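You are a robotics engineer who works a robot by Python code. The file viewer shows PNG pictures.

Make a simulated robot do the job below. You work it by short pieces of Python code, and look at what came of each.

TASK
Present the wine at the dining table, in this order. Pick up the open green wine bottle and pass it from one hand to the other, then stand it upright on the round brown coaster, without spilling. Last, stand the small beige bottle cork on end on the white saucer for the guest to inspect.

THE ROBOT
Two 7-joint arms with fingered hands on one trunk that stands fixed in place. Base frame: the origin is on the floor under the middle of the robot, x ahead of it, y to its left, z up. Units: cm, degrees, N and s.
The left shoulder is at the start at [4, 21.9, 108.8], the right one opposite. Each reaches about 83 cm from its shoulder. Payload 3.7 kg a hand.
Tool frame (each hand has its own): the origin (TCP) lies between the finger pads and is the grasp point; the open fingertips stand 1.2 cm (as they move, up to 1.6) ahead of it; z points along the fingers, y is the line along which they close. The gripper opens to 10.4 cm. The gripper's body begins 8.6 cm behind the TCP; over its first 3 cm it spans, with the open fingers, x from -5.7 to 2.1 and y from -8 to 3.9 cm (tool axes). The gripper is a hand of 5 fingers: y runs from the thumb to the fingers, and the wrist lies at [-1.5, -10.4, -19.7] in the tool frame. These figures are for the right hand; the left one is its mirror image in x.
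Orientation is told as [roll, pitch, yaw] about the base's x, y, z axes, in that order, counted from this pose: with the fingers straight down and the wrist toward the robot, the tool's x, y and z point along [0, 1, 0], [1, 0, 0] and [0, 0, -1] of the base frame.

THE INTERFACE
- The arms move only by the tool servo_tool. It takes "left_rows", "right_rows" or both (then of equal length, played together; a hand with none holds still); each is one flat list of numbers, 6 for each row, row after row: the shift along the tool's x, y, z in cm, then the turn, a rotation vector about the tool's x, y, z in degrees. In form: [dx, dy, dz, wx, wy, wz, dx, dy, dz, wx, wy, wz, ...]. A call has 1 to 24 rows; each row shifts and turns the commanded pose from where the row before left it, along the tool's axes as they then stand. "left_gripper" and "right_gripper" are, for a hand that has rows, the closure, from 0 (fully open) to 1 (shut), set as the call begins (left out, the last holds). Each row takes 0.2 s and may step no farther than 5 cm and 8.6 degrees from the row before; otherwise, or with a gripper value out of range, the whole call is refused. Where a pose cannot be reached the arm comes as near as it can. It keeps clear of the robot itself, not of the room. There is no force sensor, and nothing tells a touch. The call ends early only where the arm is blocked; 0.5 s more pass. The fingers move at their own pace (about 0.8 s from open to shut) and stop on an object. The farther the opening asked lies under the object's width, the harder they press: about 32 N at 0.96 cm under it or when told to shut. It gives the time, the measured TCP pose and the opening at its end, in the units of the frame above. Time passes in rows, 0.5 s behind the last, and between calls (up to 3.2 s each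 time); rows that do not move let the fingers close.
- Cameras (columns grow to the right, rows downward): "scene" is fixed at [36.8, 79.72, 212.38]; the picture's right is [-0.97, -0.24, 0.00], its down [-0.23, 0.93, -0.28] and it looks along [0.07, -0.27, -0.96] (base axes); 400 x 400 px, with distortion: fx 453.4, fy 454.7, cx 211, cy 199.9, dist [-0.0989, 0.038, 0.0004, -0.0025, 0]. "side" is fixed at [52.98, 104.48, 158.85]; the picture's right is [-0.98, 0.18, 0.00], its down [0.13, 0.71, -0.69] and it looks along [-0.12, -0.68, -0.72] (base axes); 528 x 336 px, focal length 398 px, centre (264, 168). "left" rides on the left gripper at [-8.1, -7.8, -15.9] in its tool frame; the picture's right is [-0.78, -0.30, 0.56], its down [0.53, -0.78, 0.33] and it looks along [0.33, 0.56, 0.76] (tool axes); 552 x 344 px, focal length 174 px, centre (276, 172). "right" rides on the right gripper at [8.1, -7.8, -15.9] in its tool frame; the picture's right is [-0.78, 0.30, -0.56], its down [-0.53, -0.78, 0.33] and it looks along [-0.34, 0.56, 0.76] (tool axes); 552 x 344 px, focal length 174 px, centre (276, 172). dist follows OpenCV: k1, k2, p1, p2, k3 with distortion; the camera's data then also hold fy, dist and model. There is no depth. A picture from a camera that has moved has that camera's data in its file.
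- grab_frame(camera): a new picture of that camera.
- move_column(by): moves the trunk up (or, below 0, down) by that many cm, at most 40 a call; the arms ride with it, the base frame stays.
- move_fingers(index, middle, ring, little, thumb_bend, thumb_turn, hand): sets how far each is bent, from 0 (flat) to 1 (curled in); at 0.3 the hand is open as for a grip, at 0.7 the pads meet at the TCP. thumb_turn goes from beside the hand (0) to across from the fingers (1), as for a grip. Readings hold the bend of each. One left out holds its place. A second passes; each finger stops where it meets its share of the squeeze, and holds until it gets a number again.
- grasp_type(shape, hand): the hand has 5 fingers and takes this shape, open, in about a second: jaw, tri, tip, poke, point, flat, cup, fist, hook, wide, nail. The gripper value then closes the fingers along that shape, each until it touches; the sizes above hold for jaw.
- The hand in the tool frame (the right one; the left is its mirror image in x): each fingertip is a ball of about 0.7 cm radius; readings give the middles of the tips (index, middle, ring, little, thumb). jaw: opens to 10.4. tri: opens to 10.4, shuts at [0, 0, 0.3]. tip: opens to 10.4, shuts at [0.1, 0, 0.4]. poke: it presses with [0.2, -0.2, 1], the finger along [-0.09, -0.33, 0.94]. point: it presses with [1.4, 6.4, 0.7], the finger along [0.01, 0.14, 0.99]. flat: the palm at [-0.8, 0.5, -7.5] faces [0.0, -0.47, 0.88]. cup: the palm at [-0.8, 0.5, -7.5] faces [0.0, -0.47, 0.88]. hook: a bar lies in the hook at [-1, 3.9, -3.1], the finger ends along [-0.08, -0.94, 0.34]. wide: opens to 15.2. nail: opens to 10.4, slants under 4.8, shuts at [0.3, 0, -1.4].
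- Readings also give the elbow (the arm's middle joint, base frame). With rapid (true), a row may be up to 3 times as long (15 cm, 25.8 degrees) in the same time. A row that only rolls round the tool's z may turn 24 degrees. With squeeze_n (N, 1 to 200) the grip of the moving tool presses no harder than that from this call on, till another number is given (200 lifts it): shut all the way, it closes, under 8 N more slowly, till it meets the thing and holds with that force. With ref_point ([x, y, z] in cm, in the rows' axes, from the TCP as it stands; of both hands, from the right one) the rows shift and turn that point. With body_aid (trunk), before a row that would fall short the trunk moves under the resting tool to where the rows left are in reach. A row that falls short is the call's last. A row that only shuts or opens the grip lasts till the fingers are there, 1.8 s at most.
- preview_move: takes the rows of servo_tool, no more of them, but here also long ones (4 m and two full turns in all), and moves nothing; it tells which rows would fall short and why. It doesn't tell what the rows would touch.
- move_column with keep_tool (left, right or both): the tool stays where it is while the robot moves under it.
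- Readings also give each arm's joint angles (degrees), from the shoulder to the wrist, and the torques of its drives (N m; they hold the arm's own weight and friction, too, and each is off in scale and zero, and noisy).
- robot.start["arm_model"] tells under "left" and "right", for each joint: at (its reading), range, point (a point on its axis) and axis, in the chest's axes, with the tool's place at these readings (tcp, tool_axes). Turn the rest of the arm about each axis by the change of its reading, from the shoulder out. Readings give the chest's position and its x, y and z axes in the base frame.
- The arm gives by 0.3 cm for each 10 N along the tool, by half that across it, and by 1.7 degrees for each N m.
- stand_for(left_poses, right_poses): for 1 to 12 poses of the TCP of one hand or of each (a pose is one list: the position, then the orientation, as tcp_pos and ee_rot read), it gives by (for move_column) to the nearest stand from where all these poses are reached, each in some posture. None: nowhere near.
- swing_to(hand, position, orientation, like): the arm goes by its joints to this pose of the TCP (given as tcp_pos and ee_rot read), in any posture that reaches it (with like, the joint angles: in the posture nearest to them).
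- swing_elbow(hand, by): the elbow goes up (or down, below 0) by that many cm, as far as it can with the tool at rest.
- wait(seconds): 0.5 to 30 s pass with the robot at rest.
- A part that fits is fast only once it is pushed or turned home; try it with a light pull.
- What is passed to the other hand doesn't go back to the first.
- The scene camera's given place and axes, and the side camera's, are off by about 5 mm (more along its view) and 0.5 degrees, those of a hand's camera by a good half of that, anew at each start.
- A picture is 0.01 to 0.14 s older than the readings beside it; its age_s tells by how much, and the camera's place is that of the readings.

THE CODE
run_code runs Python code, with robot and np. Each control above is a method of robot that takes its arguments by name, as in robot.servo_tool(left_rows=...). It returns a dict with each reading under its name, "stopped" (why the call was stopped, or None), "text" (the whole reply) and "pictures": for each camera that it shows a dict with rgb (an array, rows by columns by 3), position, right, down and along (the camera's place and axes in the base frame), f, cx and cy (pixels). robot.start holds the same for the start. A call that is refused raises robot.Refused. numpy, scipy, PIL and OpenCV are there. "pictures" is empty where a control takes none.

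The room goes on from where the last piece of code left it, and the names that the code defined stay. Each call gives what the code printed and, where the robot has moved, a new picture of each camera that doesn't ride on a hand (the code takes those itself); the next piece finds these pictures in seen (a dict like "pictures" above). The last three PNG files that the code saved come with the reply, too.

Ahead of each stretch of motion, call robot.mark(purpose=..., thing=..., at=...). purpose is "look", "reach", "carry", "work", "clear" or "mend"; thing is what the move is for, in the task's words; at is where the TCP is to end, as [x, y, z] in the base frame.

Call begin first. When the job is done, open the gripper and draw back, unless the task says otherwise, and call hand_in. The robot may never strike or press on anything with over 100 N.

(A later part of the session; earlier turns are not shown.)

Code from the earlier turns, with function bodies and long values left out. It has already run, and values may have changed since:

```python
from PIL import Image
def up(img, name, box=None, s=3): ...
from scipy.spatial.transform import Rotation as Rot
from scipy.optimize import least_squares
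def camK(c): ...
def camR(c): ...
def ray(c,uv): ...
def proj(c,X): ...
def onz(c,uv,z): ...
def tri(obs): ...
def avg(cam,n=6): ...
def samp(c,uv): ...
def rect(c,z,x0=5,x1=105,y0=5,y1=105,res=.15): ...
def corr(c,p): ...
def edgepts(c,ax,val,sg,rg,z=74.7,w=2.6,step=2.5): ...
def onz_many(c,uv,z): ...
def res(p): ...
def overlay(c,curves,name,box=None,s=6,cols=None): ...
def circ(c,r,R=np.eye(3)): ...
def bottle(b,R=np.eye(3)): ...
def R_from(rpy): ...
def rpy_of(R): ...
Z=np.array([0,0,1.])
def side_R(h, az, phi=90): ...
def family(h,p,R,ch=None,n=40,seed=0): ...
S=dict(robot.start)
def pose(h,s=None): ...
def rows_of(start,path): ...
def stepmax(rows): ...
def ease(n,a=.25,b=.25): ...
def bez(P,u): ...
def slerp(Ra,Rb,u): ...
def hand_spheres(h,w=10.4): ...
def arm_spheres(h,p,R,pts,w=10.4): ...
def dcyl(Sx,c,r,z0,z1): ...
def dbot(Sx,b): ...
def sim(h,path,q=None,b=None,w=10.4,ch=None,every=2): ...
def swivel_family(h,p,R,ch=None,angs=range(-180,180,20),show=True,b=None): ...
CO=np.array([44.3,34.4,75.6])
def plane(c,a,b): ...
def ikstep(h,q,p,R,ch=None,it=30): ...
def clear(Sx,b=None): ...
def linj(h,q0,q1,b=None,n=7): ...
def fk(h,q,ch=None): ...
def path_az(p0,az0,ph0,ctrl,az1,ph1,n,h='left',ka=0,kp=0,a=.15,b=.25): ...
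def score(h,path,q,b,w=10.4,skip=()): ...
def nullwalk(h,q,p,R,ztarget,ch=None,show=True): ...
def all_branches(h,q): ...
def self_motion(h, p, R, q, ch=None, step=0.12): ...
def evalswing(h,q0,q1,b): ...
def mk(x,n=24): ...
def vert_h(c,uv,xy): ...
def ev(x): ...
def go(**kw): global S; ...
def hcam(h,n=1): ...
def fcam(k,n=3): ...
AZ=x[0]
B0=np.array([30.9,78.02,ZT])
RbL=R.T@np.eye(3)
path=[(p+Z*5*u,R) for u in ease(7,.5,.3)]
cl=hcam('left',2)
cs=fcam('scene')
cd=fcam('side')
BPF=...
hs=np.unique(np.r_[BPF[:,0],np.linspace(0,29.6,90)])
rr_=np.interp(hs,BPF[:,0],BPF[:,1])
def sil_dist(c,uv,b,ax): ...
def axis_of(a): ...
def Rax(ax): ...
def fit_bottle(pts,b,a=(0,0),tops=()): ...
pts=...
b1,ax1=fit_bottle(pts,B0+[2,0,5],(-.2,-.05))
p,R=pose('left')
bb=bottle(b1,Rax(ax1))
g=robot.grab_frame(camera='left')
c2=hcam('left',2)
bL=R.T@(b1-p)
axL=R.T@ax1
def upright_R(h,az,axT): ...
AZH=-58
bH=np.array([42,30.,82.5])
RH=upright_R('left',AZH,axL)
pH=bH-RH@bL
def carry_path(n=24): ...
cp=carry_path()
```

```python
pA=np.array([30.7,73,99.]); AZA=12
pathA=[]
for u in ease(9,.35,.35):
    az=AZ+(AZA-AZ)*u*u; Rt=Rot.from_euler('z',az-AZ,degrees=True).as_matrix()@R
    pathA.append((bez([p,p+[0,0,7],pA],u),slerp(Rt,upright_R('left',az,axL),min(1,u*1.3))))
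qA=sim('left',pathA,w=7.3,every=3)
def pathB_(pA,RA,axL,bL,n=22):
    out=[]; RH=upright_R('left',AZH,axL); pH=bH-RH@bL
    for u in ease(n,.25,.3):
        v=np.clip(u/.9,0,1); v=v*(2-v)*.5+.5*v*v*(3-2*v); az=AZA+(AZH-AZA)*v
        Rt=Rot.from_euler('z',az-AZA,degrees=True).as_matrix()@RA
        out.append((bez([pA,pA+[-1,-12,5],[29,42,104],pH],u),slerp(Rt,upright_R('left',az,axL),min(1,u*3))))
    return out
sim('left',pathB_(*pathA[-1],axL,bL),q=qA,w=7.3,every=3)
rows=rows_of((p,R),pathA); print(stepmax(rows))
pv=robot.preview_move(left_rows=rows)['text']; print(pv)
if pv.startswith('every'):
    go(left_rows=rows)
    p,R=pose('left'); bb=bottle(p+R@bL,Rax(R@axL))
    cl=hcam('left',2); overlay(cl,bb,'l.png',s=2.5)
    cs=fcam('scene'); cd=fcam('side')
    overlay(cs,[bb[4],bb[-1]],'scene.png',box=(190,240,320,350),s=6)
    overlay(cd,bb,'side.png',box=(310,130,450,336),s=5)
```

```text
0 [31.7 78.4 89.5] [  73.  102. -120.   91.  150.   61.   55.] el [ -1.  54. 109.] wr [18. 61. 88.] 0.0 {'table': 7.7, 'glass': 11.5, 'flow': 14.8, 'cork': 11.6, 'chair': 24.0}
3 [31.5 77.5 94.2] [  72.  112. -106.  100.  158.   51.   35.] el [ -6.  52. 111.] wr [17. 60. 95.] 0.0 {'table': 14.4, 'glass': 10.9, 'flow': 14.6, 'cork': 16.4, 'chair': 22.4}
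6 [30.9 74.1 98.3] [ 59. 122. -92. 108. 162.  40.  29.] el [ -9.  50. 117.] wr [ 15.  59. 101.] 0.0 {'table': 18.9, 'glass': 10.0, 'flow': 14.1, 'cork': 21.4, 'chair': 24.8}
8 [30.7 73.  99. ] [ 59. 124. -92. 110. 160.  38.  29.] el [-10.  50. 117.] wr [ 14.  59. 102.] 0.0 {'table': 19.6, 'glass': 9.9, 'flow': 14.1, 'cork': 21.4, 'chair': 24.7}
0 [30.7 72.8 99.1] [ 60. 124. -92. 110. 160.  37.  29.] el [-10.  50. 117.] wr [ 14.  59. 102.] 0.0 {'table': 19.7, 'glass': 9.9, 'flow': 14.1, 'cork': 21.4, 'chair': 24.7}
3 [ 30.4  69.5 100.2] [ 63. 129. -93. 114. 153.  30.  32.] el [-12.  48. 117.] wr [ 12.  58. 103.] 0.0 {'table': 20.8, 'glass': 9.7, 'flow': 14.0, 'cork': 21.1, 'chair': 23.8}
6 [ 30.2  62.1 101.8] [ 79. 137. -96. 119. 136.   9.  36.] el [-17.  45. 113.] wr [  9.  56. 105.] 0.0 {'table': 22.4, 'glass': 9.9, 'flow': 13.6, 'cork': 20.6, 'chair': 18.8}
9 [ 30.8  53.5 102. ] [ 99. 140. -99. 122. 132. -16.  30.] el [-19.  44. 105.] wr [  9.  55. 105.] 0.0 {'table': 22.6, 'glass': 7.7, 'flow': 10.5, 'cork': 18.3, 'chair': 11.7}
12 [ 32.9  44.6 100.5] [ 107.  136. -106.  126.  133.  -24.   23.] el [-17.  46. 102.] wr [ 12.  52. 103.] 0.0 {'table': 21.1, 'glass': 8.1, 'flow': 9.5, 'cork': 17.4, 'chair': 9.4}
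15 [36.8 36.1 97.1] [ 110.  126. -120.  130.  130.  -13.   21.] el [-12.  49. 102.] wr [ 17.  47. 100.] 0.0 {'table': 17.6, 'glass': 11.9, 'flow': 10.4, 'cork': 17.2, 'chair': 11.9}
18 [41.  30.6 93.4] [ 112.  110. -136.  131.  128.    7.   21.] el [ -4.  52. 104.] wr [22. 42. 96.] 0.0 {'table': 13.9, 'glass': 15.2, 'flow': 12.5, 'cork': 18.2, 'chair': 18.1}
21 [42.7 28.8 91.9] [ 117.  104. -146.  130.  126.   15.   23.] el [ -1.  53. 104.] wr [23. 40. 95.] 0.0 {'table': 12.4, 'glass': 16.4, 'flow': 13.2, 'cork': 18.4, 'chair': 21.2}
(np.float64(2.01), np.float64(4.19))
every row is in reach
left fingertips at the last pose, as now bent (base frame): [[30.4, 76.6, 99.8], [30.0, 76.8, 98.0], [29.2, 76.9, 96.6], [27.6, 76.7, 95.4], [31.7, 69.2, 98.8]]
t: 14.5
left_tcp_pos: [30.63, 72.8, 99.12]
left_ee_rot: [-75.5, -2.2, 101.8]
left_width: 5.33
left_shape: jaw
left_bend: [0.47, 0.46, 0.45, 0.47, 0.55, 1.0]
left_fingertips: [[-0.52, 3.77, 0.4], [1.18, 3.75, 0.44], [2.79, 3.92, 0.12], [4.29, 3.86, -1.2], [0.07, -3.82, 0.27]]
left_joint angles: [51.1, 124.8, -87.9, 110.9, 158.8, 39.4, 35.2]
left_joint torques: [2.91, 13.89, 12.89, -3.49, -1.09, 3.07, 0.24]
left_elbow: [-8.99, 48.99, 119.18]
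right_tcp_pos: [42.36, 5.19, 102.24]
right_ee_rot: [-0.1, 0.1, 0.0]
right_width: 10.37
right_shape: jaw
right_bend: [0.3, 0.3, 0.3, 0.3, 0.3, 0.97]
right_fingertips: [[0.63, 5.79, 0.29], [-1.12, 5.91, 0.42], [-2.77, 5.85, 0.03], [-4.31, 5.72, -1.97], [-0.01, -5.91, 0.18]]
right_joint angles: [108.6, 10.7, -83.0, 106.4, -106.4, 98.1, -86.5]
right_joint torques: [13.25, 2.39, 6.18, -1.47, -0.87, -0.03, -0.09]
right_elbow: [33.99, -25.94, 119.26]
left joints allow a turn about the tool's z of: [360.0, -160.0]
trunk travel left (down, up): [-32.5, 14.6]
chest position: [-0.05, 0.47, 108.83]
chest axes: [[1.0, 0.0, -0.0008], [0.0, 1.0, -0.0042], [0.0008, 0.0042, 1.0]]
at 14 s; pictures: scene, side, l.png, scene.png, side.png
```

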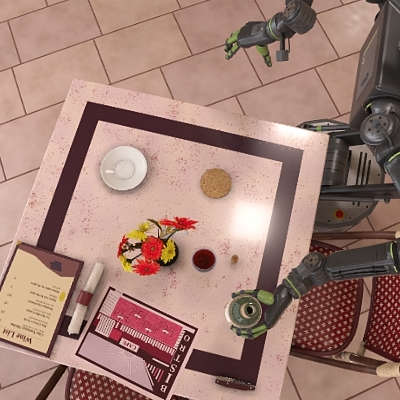

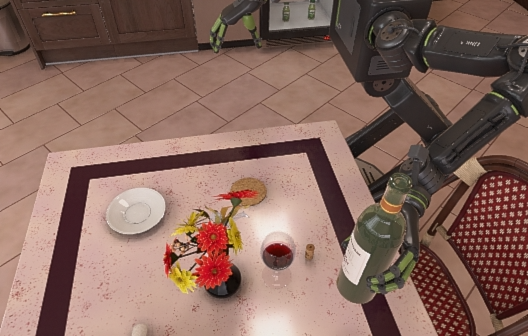

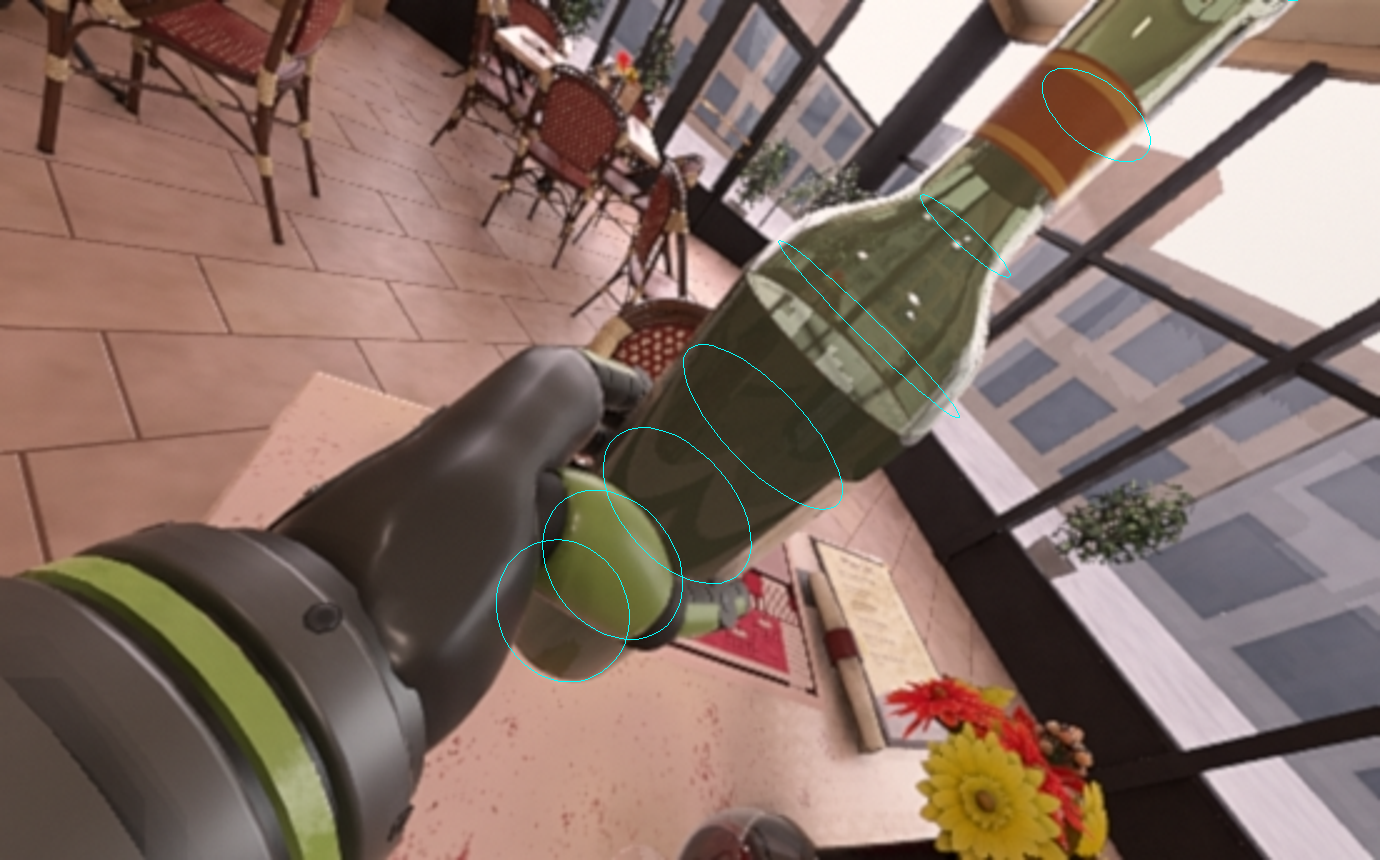

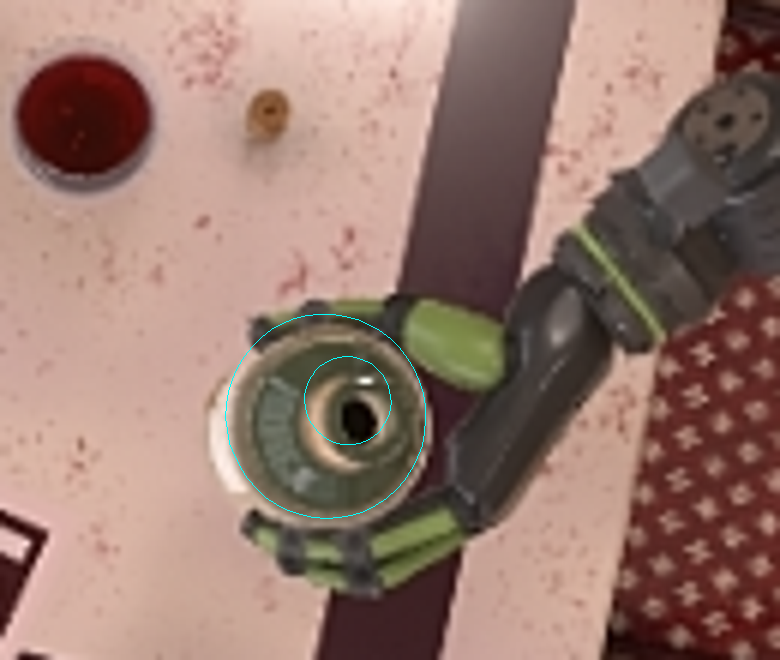

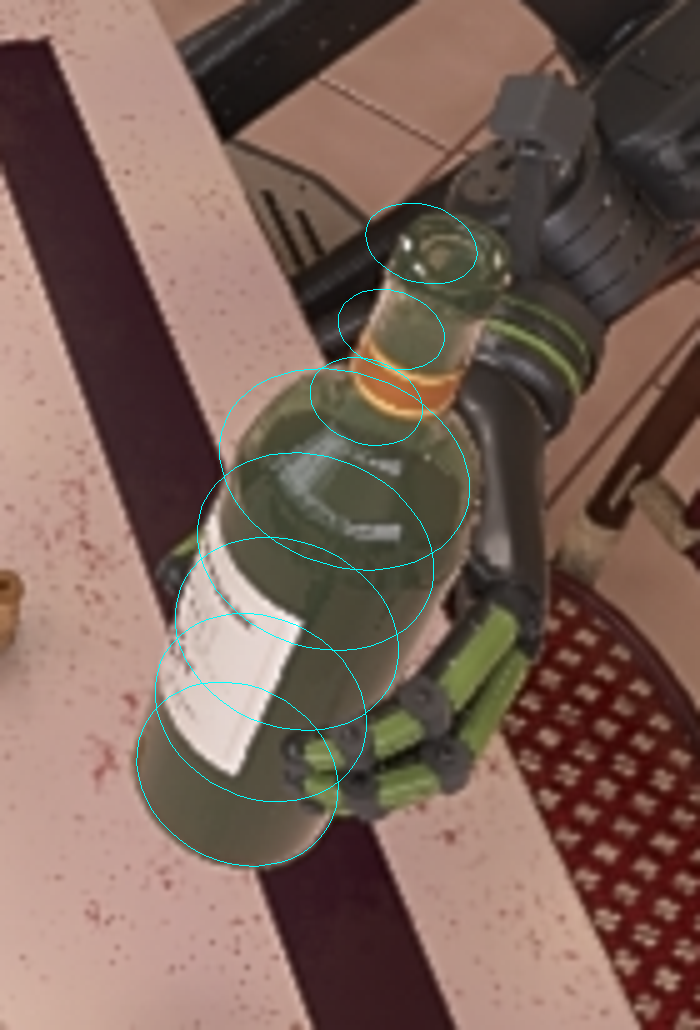

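```python
top,r_=tri([(cs,(190+360/6,240+420/6)),(cd,(310+455/5,130+250/5))]); print(top,r_)
b=p+R@bL; ax=(top-b)/np.linalg.norm(top-b); print(np.linalg.norm(top-b),ax)
axL=R.T@ax; print(axL)
axR=np.array([.97,.06,-.235]); axR/=np.linalg.norm(axR); HR=17.5
def rgrasp(b,ax,az):
    Rr=Rax(ax)@upright_R('right',az,axR); c=b+ax*HR
    return c-Rr@np.array([0,0,-1.2]),Rr
bH=np.array([42,30.,83.])
pB=pathB_(p,R,axL,bL,22); qh=sim('left',pB,w=7.3,every=3)
pr0,Rr0=pose('right'); qr0=np.array(S['right_joint angles'])
def rpath(AZR,bump,n=22):
    pg,Rg=rgrasp(bH,Z,AZR); a=Rg[:,2]*[1,1,0]; a/=np.linalg.norm(a); pre=pg-a*11+Z*1
    pr=[]
    for u in ease(n):
        Ru=Rot.from_euler('z',bump*4*u*(1-u),degrees=True).as_matrix()@slerp(Rr0,Rg,u)
        pr.append((bez([pr0,pr0+[1,3,0],pre-a*3+Z,pre],u),Ru))
    pc,_=rgrasp(CO,Z,AZR)
    rest=[(pre+(pg-pre)*u,Rg) for u in (.33,.66,1)]+[(pg+(pc-pg)*u,Rg) for u in (.33,.66,1)]+[(pc-a*12*u,Rg) for u in (.33,.66,1)]
    return pr,rest
for AZR in (95,100,105,110,115):
  for bump in (0,15):
    pr,rest=rpath(AZR,bump); cl_,mj,dq,q,el=score('right',pr+rest[:6],qr0,None)
    print(AZR,bump,round(mj),round(dq),q.round(0),el.round(0),robot.preview_move(right_rows=rows_of((pr0,Rr0),pr[1::2]+rest))['text'].split('\n')[0][:130])
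```

```text
[ 28.91  73.17 119.65] [array([0.2, 0.2]), array([-0.5, -0.1])]
29.882005974253044 [-0.01  0.02  1.  ]
[-0.96  0.06 -0.26]
0 [30.6 72.6 99.2] [ 51. 124. -88. 111. 158.  39.  36.] el [ -9.  49. 119.] wr [ 14.  58. 102.] 0.0 {'table': 19.8, 'glass': 9.9, 'flow': 14.1, 'cork': 21.4, 'chair': 26.8}
3 [ 30.4  69.3 100.4] [ 55. 129. -90. 114. 149.  33.  39.] el [-11.  48. 119.] wr [ 12.  57. 103.] 0.0 {'table': 21.0, 'glass': 9.8, 'flow': 14.1, 'cork': 21.1, 'chair': 26.1}
6 [ 30.2  61.9 101.9] [ 74. 136. -95. 119. 126.  12.  46.] el [-17.  46. 115.] wr [  9.  56. 105.] 0.0 {'table': 22.6, 'glass': 10.1, 'flow': 13.6, 'cork': 20.8, 'chair': 20.6}
9 [ 30.8  53.3 102.2] [ 104.  140. -100.  122.  120.  -19.   38.] el [-18.  44. 103.] wr [  9.  55. 105.] 0.0 {'table': 22.9, 'glass': 7.9, 'flow': 10.5, 'cork': 18.5, 'chair': 9.8}
12 [ 32.8  44.5 100.7] [ 113.  138. -107.  126.  124.  -27.   29.] el [-16.  45. 100.] wr [ 12.  52. 104.] 0.0 {'table': 21.4, 'glass': 8.3, 'flow': 9.6, 'cork': 17.8, 'chair': 7.6}
15 [36.8 35.9 97.3] [ 114.  127. -122.  131.  120.  -16.   29.] el [-12.  48. 101.] wr [ 17.  47. 100.] 0.0 {'table': 18.1, 'glass': 12.0, 'flow': 10.4, 'cork': 17.6, 'chair': 10.5}
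18 [40.9 30.4 93.8] [ 103.  108. -129.  131.  118.   11.   31.] el [ -4.  53. 106.] wr [22. 41. 97.] 0.0 {'table': 14.5, 'glass': 15.4, 'flow': 12.6, 'cork': 18.7, 'chair': 19.9}
21 [42.6 28.6 92.3] [ 102.  100. -132.  130.  121.   19.   29.] el [  0.  54. 107.] wr [23. 40. 95.] 0.0 {'table': 13.1, 'glass': 16.6, 'flow': 13.4, 'cork': 18.9, 'chair': 23.3}
95 0 0 32 [  33.  -23.  -49.   76. -164.   32. -105.] [21. -8. 85.] every row is in reach
95 15 0 30 [  33.  -23.  -49.   76. -164.   32. -105.] [21. -8. 85.] every row is in reach
100 0 0 7 [  49.  -14.  -67.   75. -164.   26.  -77.] [ 27. -13.  89.] every row is in reach
100 15 0 7 [  49.  -14.  -67.   75. -164.   26.  -77.] [ 27. -13.  89.] every row is in reach
105 0 10 7 [  57.  -11.  -74.   72. -154.   19.  -76.] [ 30. -14.  92.] every row is in reach
105 15 11 7 [  54.  -12.  -70.   72. -150.   21.  -85.] [ 29. -13.  91.] every row is in reach
110 0 12 8 [  61.  -11.  -77.   68. -132.   14.  -92.] [ 31. -14.  94.] every row is in reach
110 15 12 8 [  58.  -11.  -74.   68. -129.   16. -100.] [ 30. -14.  93.] every row is in reach
115 0 12 17 [  64.  -11.  -80.   64.  -93.   12. -128.] [ 32. -14.  96.] every row is in reach
115 15 12 14 [  61.  -11.  -75.   64.  -97.   15. -129.] [ 31. -14.  94.] every row is in reach
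at 14 s; pictures: scene, side
```

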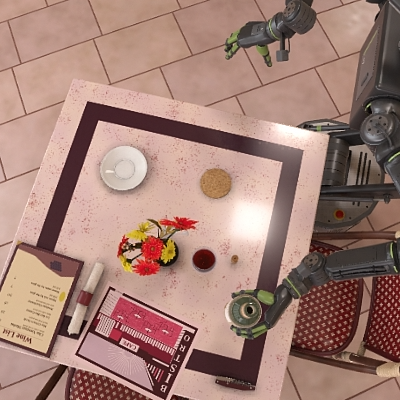

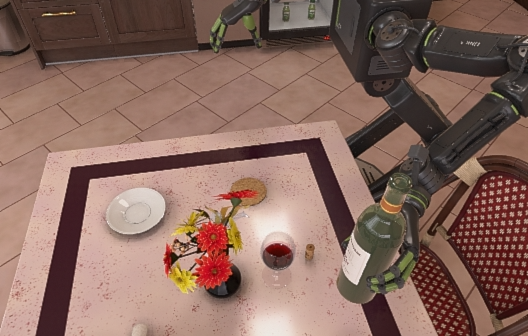

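```python
AZR=108; pr,rest=rpath(AZR,0)
rl=rows_of((p,R),pB); rr=rows_of((pr0,Rr0),pr); print(stepmax(rl),stepmax(rr))
for (pl,Rl),(p_r,R_r) in list(zip(pB,pr))[::3]:
    bb_=pl+Rl@bL; Sr=arm_spheres('right',p_r,R_r,None); Sl=arm_spheres('left',pl,Rl,None,7)
    print(p_r.round(1),round(dbot(Sr,bb_),1),(np.linalg.norm(Sr[:,None,:3]-Sl[None,:,:3],axis=2)-Sr[:,3:4]-Sl[None,:,3]).min().round(1))
pv=robot.preview_move(left_rows=rl,right_rows=rr)['text']; print(pv)
if pv.startswith('every'):
    robot.mark(purpose='carry',thing='open green wine bottle',at=[float(v) for v in pB[-1][0]])
    go(left_rows=rl,right_rows=rr,right_gripper=0)
    p,R=pose('left'); bb=bottle(p+R@bL,Rax(R@axL))
    cl=hcam('left',2); overlay(cl,bb,'l.png',s=2.5)
    cr=hcam('right',2); overlay(cr,bb,'r.png',s=2.5)
    cs=fcam('scene'); cd=fcam('side')
    i1=overlay(cs,[bb[4],bb[-1]],None,box=(160,90,300,230),s=6)
    i2=overlay(cd,bb,None,box=(190,40,330,180),s=6)
    Image.fromarray(np.hstack([np.array(i1),np.array(i2)])).save('both.png')
```

```text
(np.float64(3.42), np.float64(6.53)) (np.float64(1.16), np.float64(4.77))
[ 42.4   5.2 102.2] 53.5 44.2
[ 42.7   6.1 102.2] 51.7 45.2
[ 43.4   8.6 102.2] 46.9 46.2
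[ 44.1  11.8 102.1] 39.6 38.1
[ 44.8  15.2 102. ] 27.8 27.2
[ 45.1  18.2 101.7] 16.1 16.5
[ 45.1  20.1 101.4] 8.7 10.5
[ 45.   20.6 101.2] 6.4 9.5
every row is in reach
left fingertips at the last pose, as now bent (base frame): [[46.2, 30.3, 92.9], [46.1, 30.7, 91.3], [46.0, 31.5, 89.9], [45.1, 32.9, 88.7], [39.7, 26.6, 91.9]]
right fingertips at the last pose, as now bent (base frame): [[50.2, 22.7, 102.3], [50.5, 22.4, 100.6], [50.8, 21.7, 99.0], [51.4, 19.6, 98.0], [39.2, 18.8, 101.0]]
t: 20.0
left_tcp_pos: [42.75, 28.66, 92.28]
left_ee_rot: [-75.2, -3.5, 31.8]
left_width: 5.33
left_shape: jaw
left_bend: [0.47, 0.47, 0.45, 0.48, 0.55, 1.0]
left_fingertips: [[-0.52, 3.77, 0.4], [1.15, 3.8, 0.36], [2.77, 4.03, -0.02], [4.28, 3.83, -1.24], [-0.03, -3.82, 0.33]]
left_joint angles: [89.7, 99.7, -119.5, 131.0, 122.1, 19.6, 29.6]
left_joint torques: [12.32, 0.23, 11.77, 4.28, -0.58, 2.72, 0.27]
left_elbow: [0.51, 53.69, 107.14]
right_tcp_pos: [44.86, 20.56, 101.37]
right_ee_rot: [76.5, -3.5, 18.3]
right_width: 10.37
right_shape: jaw
right_bend: [0.3, 0.3, 0.3, 0.3, 0.3, 0.97]
right_fingertips: [[0.63, 5.79, 0.29], [-1.12, 5.91, 0.42], [-2.77, 5.85, 0.03], [-4.31, 5.72, -1.97], [-0.01, -5.91, 0.18]]
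right_joint angles: [66.2, 15.9, -69.4, 100.3, -127.0, 25.9, -85.4]
right_joint torques: [15.01, 0.02, 7.33, 3.45, -0.3, -1.12, -0.16]
right_elbow: [32.79, -28.57, 96.27]
left joints allow a turn about the tool's z of: [350.0, 0.0]
right joints allow a turn about the tool's z of: [150.0, -130.0]
trunk travel left (down, up): [-32.5, 14.6]
chest position: [0.27, 0.19, 108.06]
chest axes: [[1.0, 0.0, -0.0018], [0.0, 1.0, -0.0026], [0.0018, 0.0026, 1.0]]
at 20 s; pictures: scene, side, l.png, r.png, both.png
```

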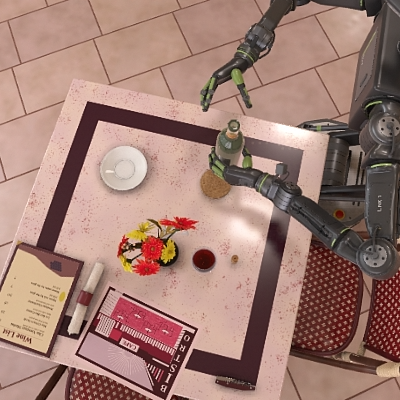

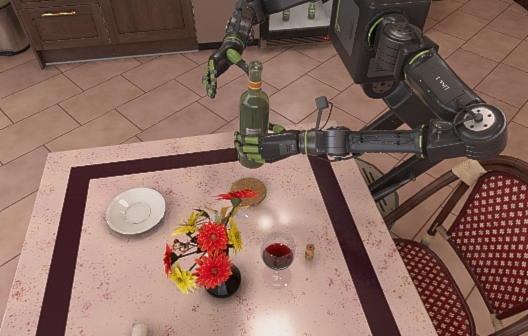

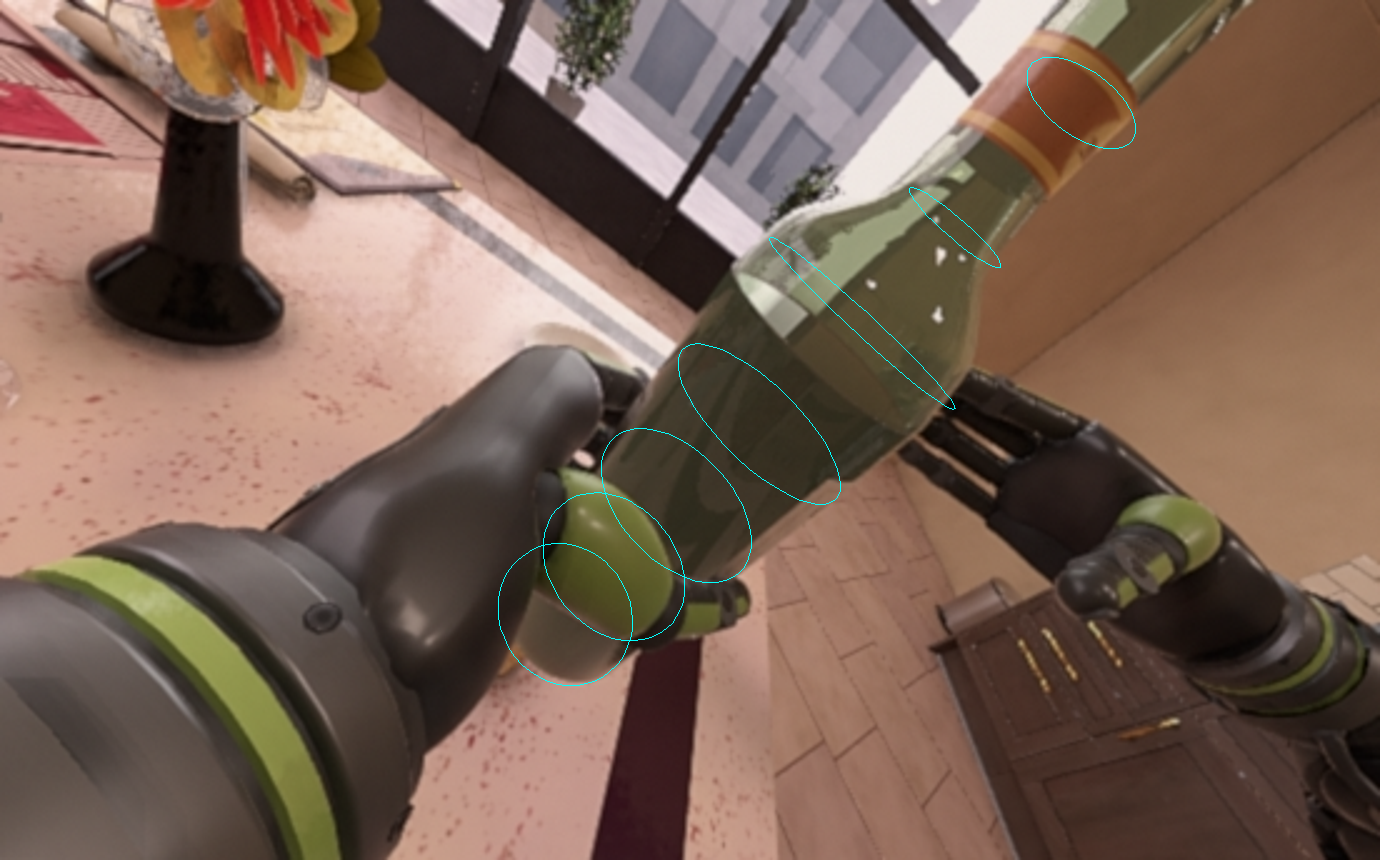

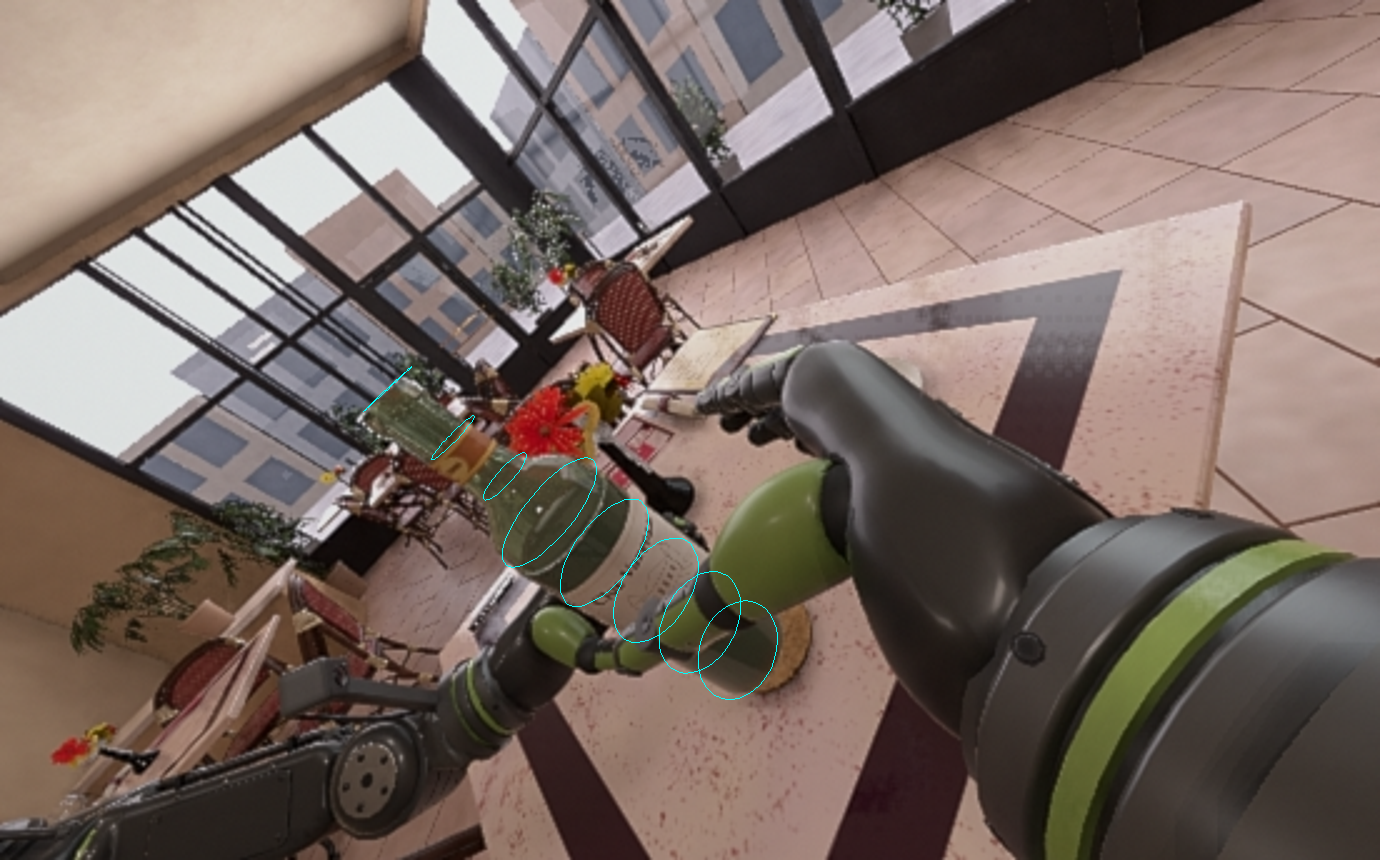

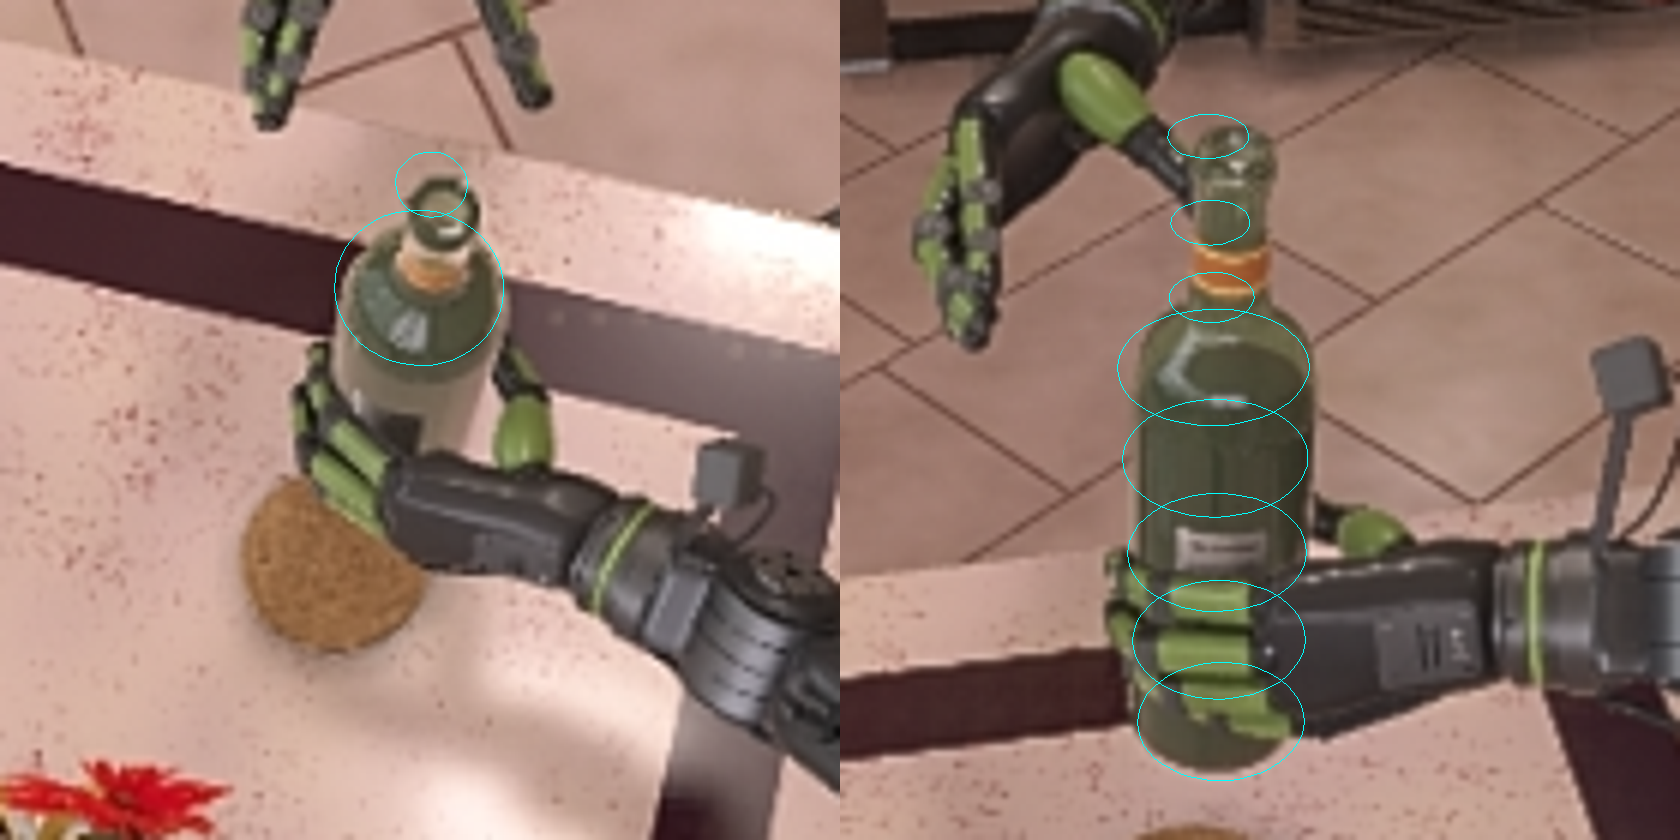

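```python
overlay(cr,[],'r.png',box=(130,130,340,300),s=7)
print(tri([(cs,(160+444/6,90+212/6)),(cd,(190+(1236-840)/6,40+147/6)),(cr,(385/2.5,392/2.5))]), p+R@bL+R@axL*29.6)
```

```text
(array([ 41.59,  31.13, 112.6 ]), [array([-0.7, -0.3]), array([-1.1,  0.4]), array([-3.1,  2.2])]) [ 42.17  30.06 112.55]
at 20 s; pictures: r.png
```

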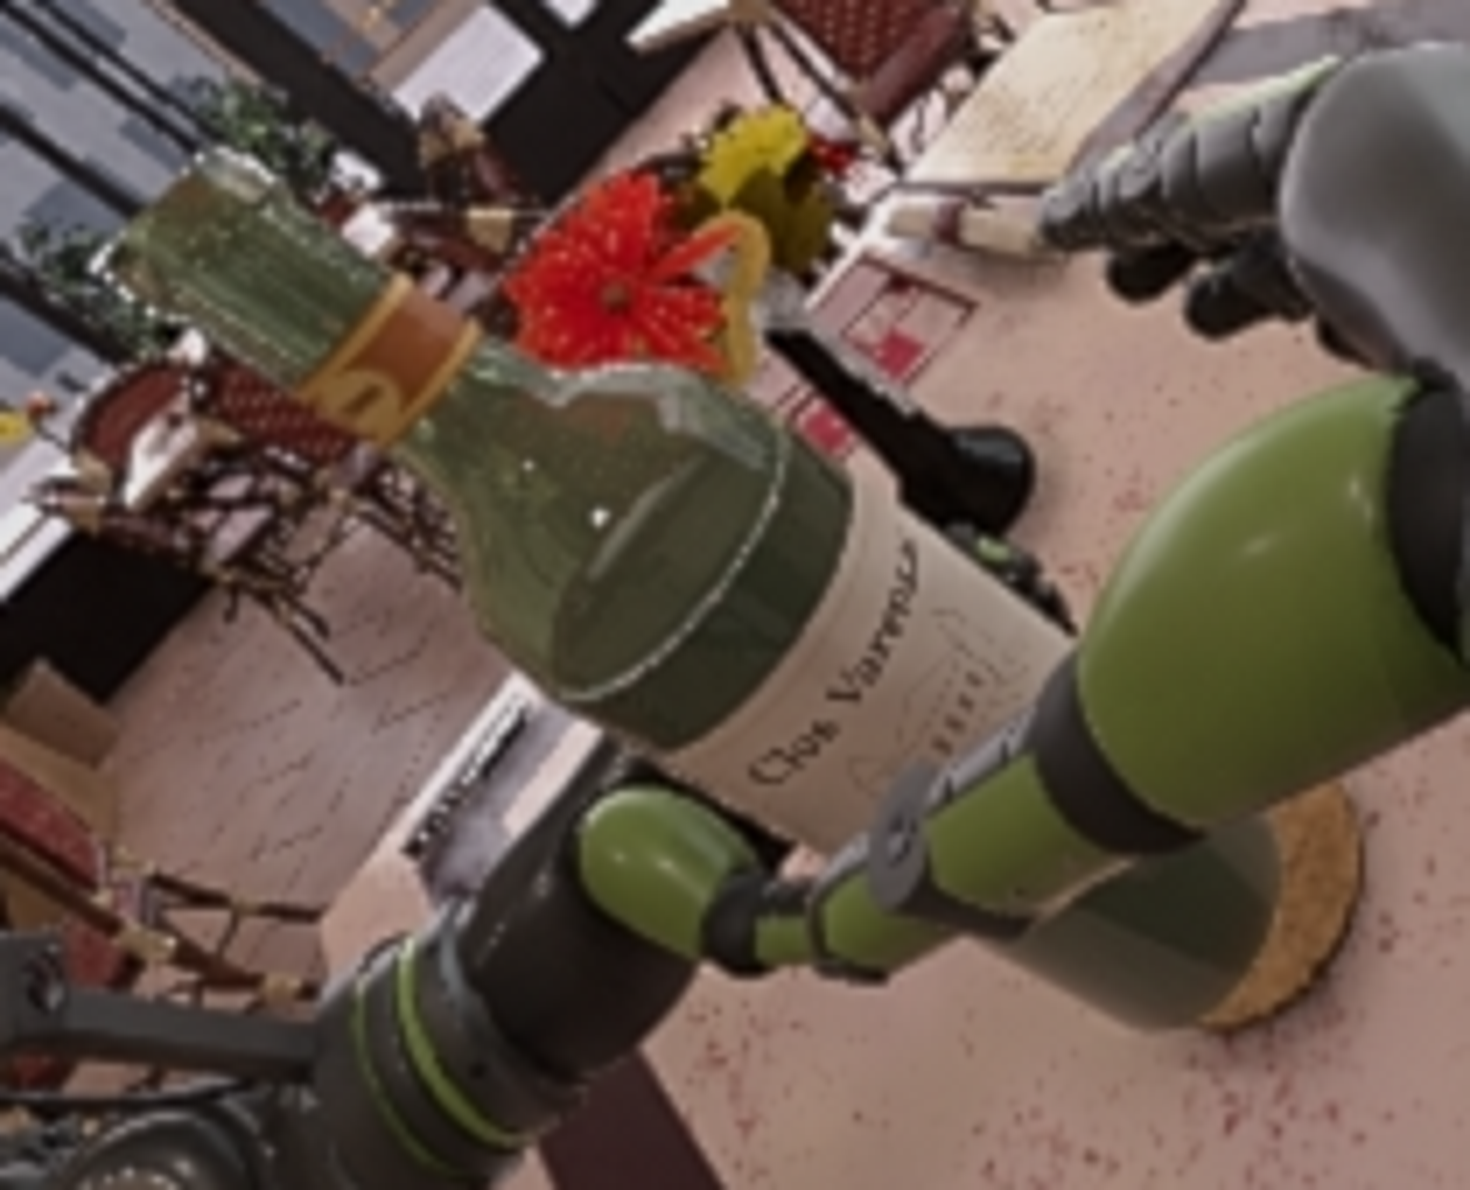

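```python
pts=[(cr,np.array(u)/7+[130,130]) for u in [(405,272),(478,325),(297,388),(382,447),(780,415),(900,505),(1060,632),(565,708),(680,780),(820,850),(1000,960),(1100,1015),(1170,1030),(1255,965),(1280,880),(165,198)]]
pts+=[(cl,np.array(u)/2.5) for u in [(660,362),(735,260),(960,115),(1035,32),(1140,90),(1052,195),(920,435),(840,500),(760,565),(570,680),(525,665)]]
pts+=[(cd,(np.array(u)-[840,0])/6+[190,40]) for u in [(1133,400),(1133,500),(1318,380),(1314,480),(1193,265),(1274,265),(1220,772),(1236,124)]]
pts+=[(cs,np.array(u)/6+[160,90]) for u in [(338,300),(510,315),(407,210),(482,212),(444,175)]]
b2,ax2=fit_bottle(pts,p+R@bL,(-.02,.03)); print(b2,ax2,np.degrees(np.arccos(ax2[2])))
print('in tool',R.T@(b2-p),R.T@ax2)
pg,Rg=rgrasp(b2,ax2,AZR); print(pg,rpy_of(Rg))
Sr=arm_spheres('right',pg,Rg,None,10.4); Sl=arm_spheres('left',p,R,None,7)
D=np.linalg.norm(Sr[:,None,:3]-Sl[None,:,:3],axis=2)-Sr[:,3:4]-Sl[None,:,3]; print(D.min())
bb=bottle(b2,Rax(ax2)); overlay(cr,bb,'r.png',box=(130,130,340,300),s=6); overlay(cl,bb,'l.png',s=2.5)
p_r,R_r=pose('right')
pathR=[(bez([p_r,p_r+(pg-p_r)*.4*np.array([1,1,2]),pg-Rg[:,2]*3*np.array([1,1,.3]),pg],u),slerp(R_r,Rg,min(1,1.6*u))) for u in ease(9,.3,.5)]
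for pp,RR in pathR: print((RR.T@(b2+ax2*HR-pp)).round(2))
sim('right',pathR)
print(robot.preview_move(right_rows=rows_of((p_r,R_r),pathR))['text'])
```

```text
[ 0.19  0.14 -0.33 -0.3   0.1   0.15  0.1  -0.2  -0.1  -0.26 -0.12 -0.16 -0.06  0.06  0.09  0.02  0.2   0.1  -0.04 -0.08 -0.32 -0.04  0.11  0.17  0.24  0.18
  0.58 -0.28 -0.29  0.02  0.15 -0.26  0.29 -0.03  0.22 -0.02  0.18 -0.15  0.08  0.03]
[42.63 29.57 82.81] [-0.04  0.04  1.  ] 3.342001174427286
in tool [ 9.38 -0.21  1.61] [-0.95  0.05 -0.31]
[41.63 31.44 99.93] [73.27 -4.68 18.63]
2.5644412620293364
[1.34 0.25 9.69]
[1.38 0.23 8.27]
[1.3  0.19 6.08]
[1.05 0.14 3.86]
[0.69 0.08 1.9 ]
[0.36 0.04 0.47]
[ 0.15  0.01 -0.48]
[ 0.04  0.   -1.02]
[ 0.   0.  -1.2]
0 [ 44.7  21.  101.3] [  66.   14.  -69.  100. -129.   27.  -85.] el [ 33. -28.  96.] wr [ 41.  -1. 104.] 0.0 {'table': 22.0, 'glass': 34.2, 'flow': 26.1, 'cork': 41.3, 'chair': 59.6}
2 [ 43.7  24.4 100.6] [  64.    8.  -69.   97. -135.   30.  -83.] el [ 33. -25.  95.] wr [ 40.   3. 104.] 0.0 {'table': 21.5, 'glass': 30.7, 'flow': 22.6, 'cork': 38.1, 'chair': 57.5}
4 [ 42.5  28.4 100.2] [  64.    1.  -69.   93. -141.   32.  -81.] el [ 33. -21.  95.] wr [ 39.   7. 104.] 0.0 {'table': 21.2, 'glass': 26.6, 'flow': 18.6, 'cork': 34.4, 'chair': 55.5}
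6 [ 41.8  30.7 100. ] [  63.   -3.  -69.   90. -143.   33.  -80.] el [ 33. -18.  94.] wr [ 38.   9. 103.] 0.0 {'table': 21.0, 'glass': 24.2, 'flow': 16.4, 'cork': 32.3, 'chair': 54.5}
8 [41.6 31.4 99.9] [  63.   -4.  -69.   89. -144.   33.  -80.] el [ 33. -18.  94.] wr [ 38.  10. 103.] 0.0 {'table': 21.0, 'glass': 23.4, 'flow': 15.7, 'cork': 31.7, 'chair': 54.2}
every row is in reach
right fingertips at the last pose, as now bent (base frame): [[46.9, 33.6, 100.9], [47.2, 33.3, 99.3], [47.6, 32.5, 97.8], [48.2, 30.3, 96.9], [36.0, 29.6, 99.4]]
at 20 s; pictures: scene, side, r.png, l.png
```

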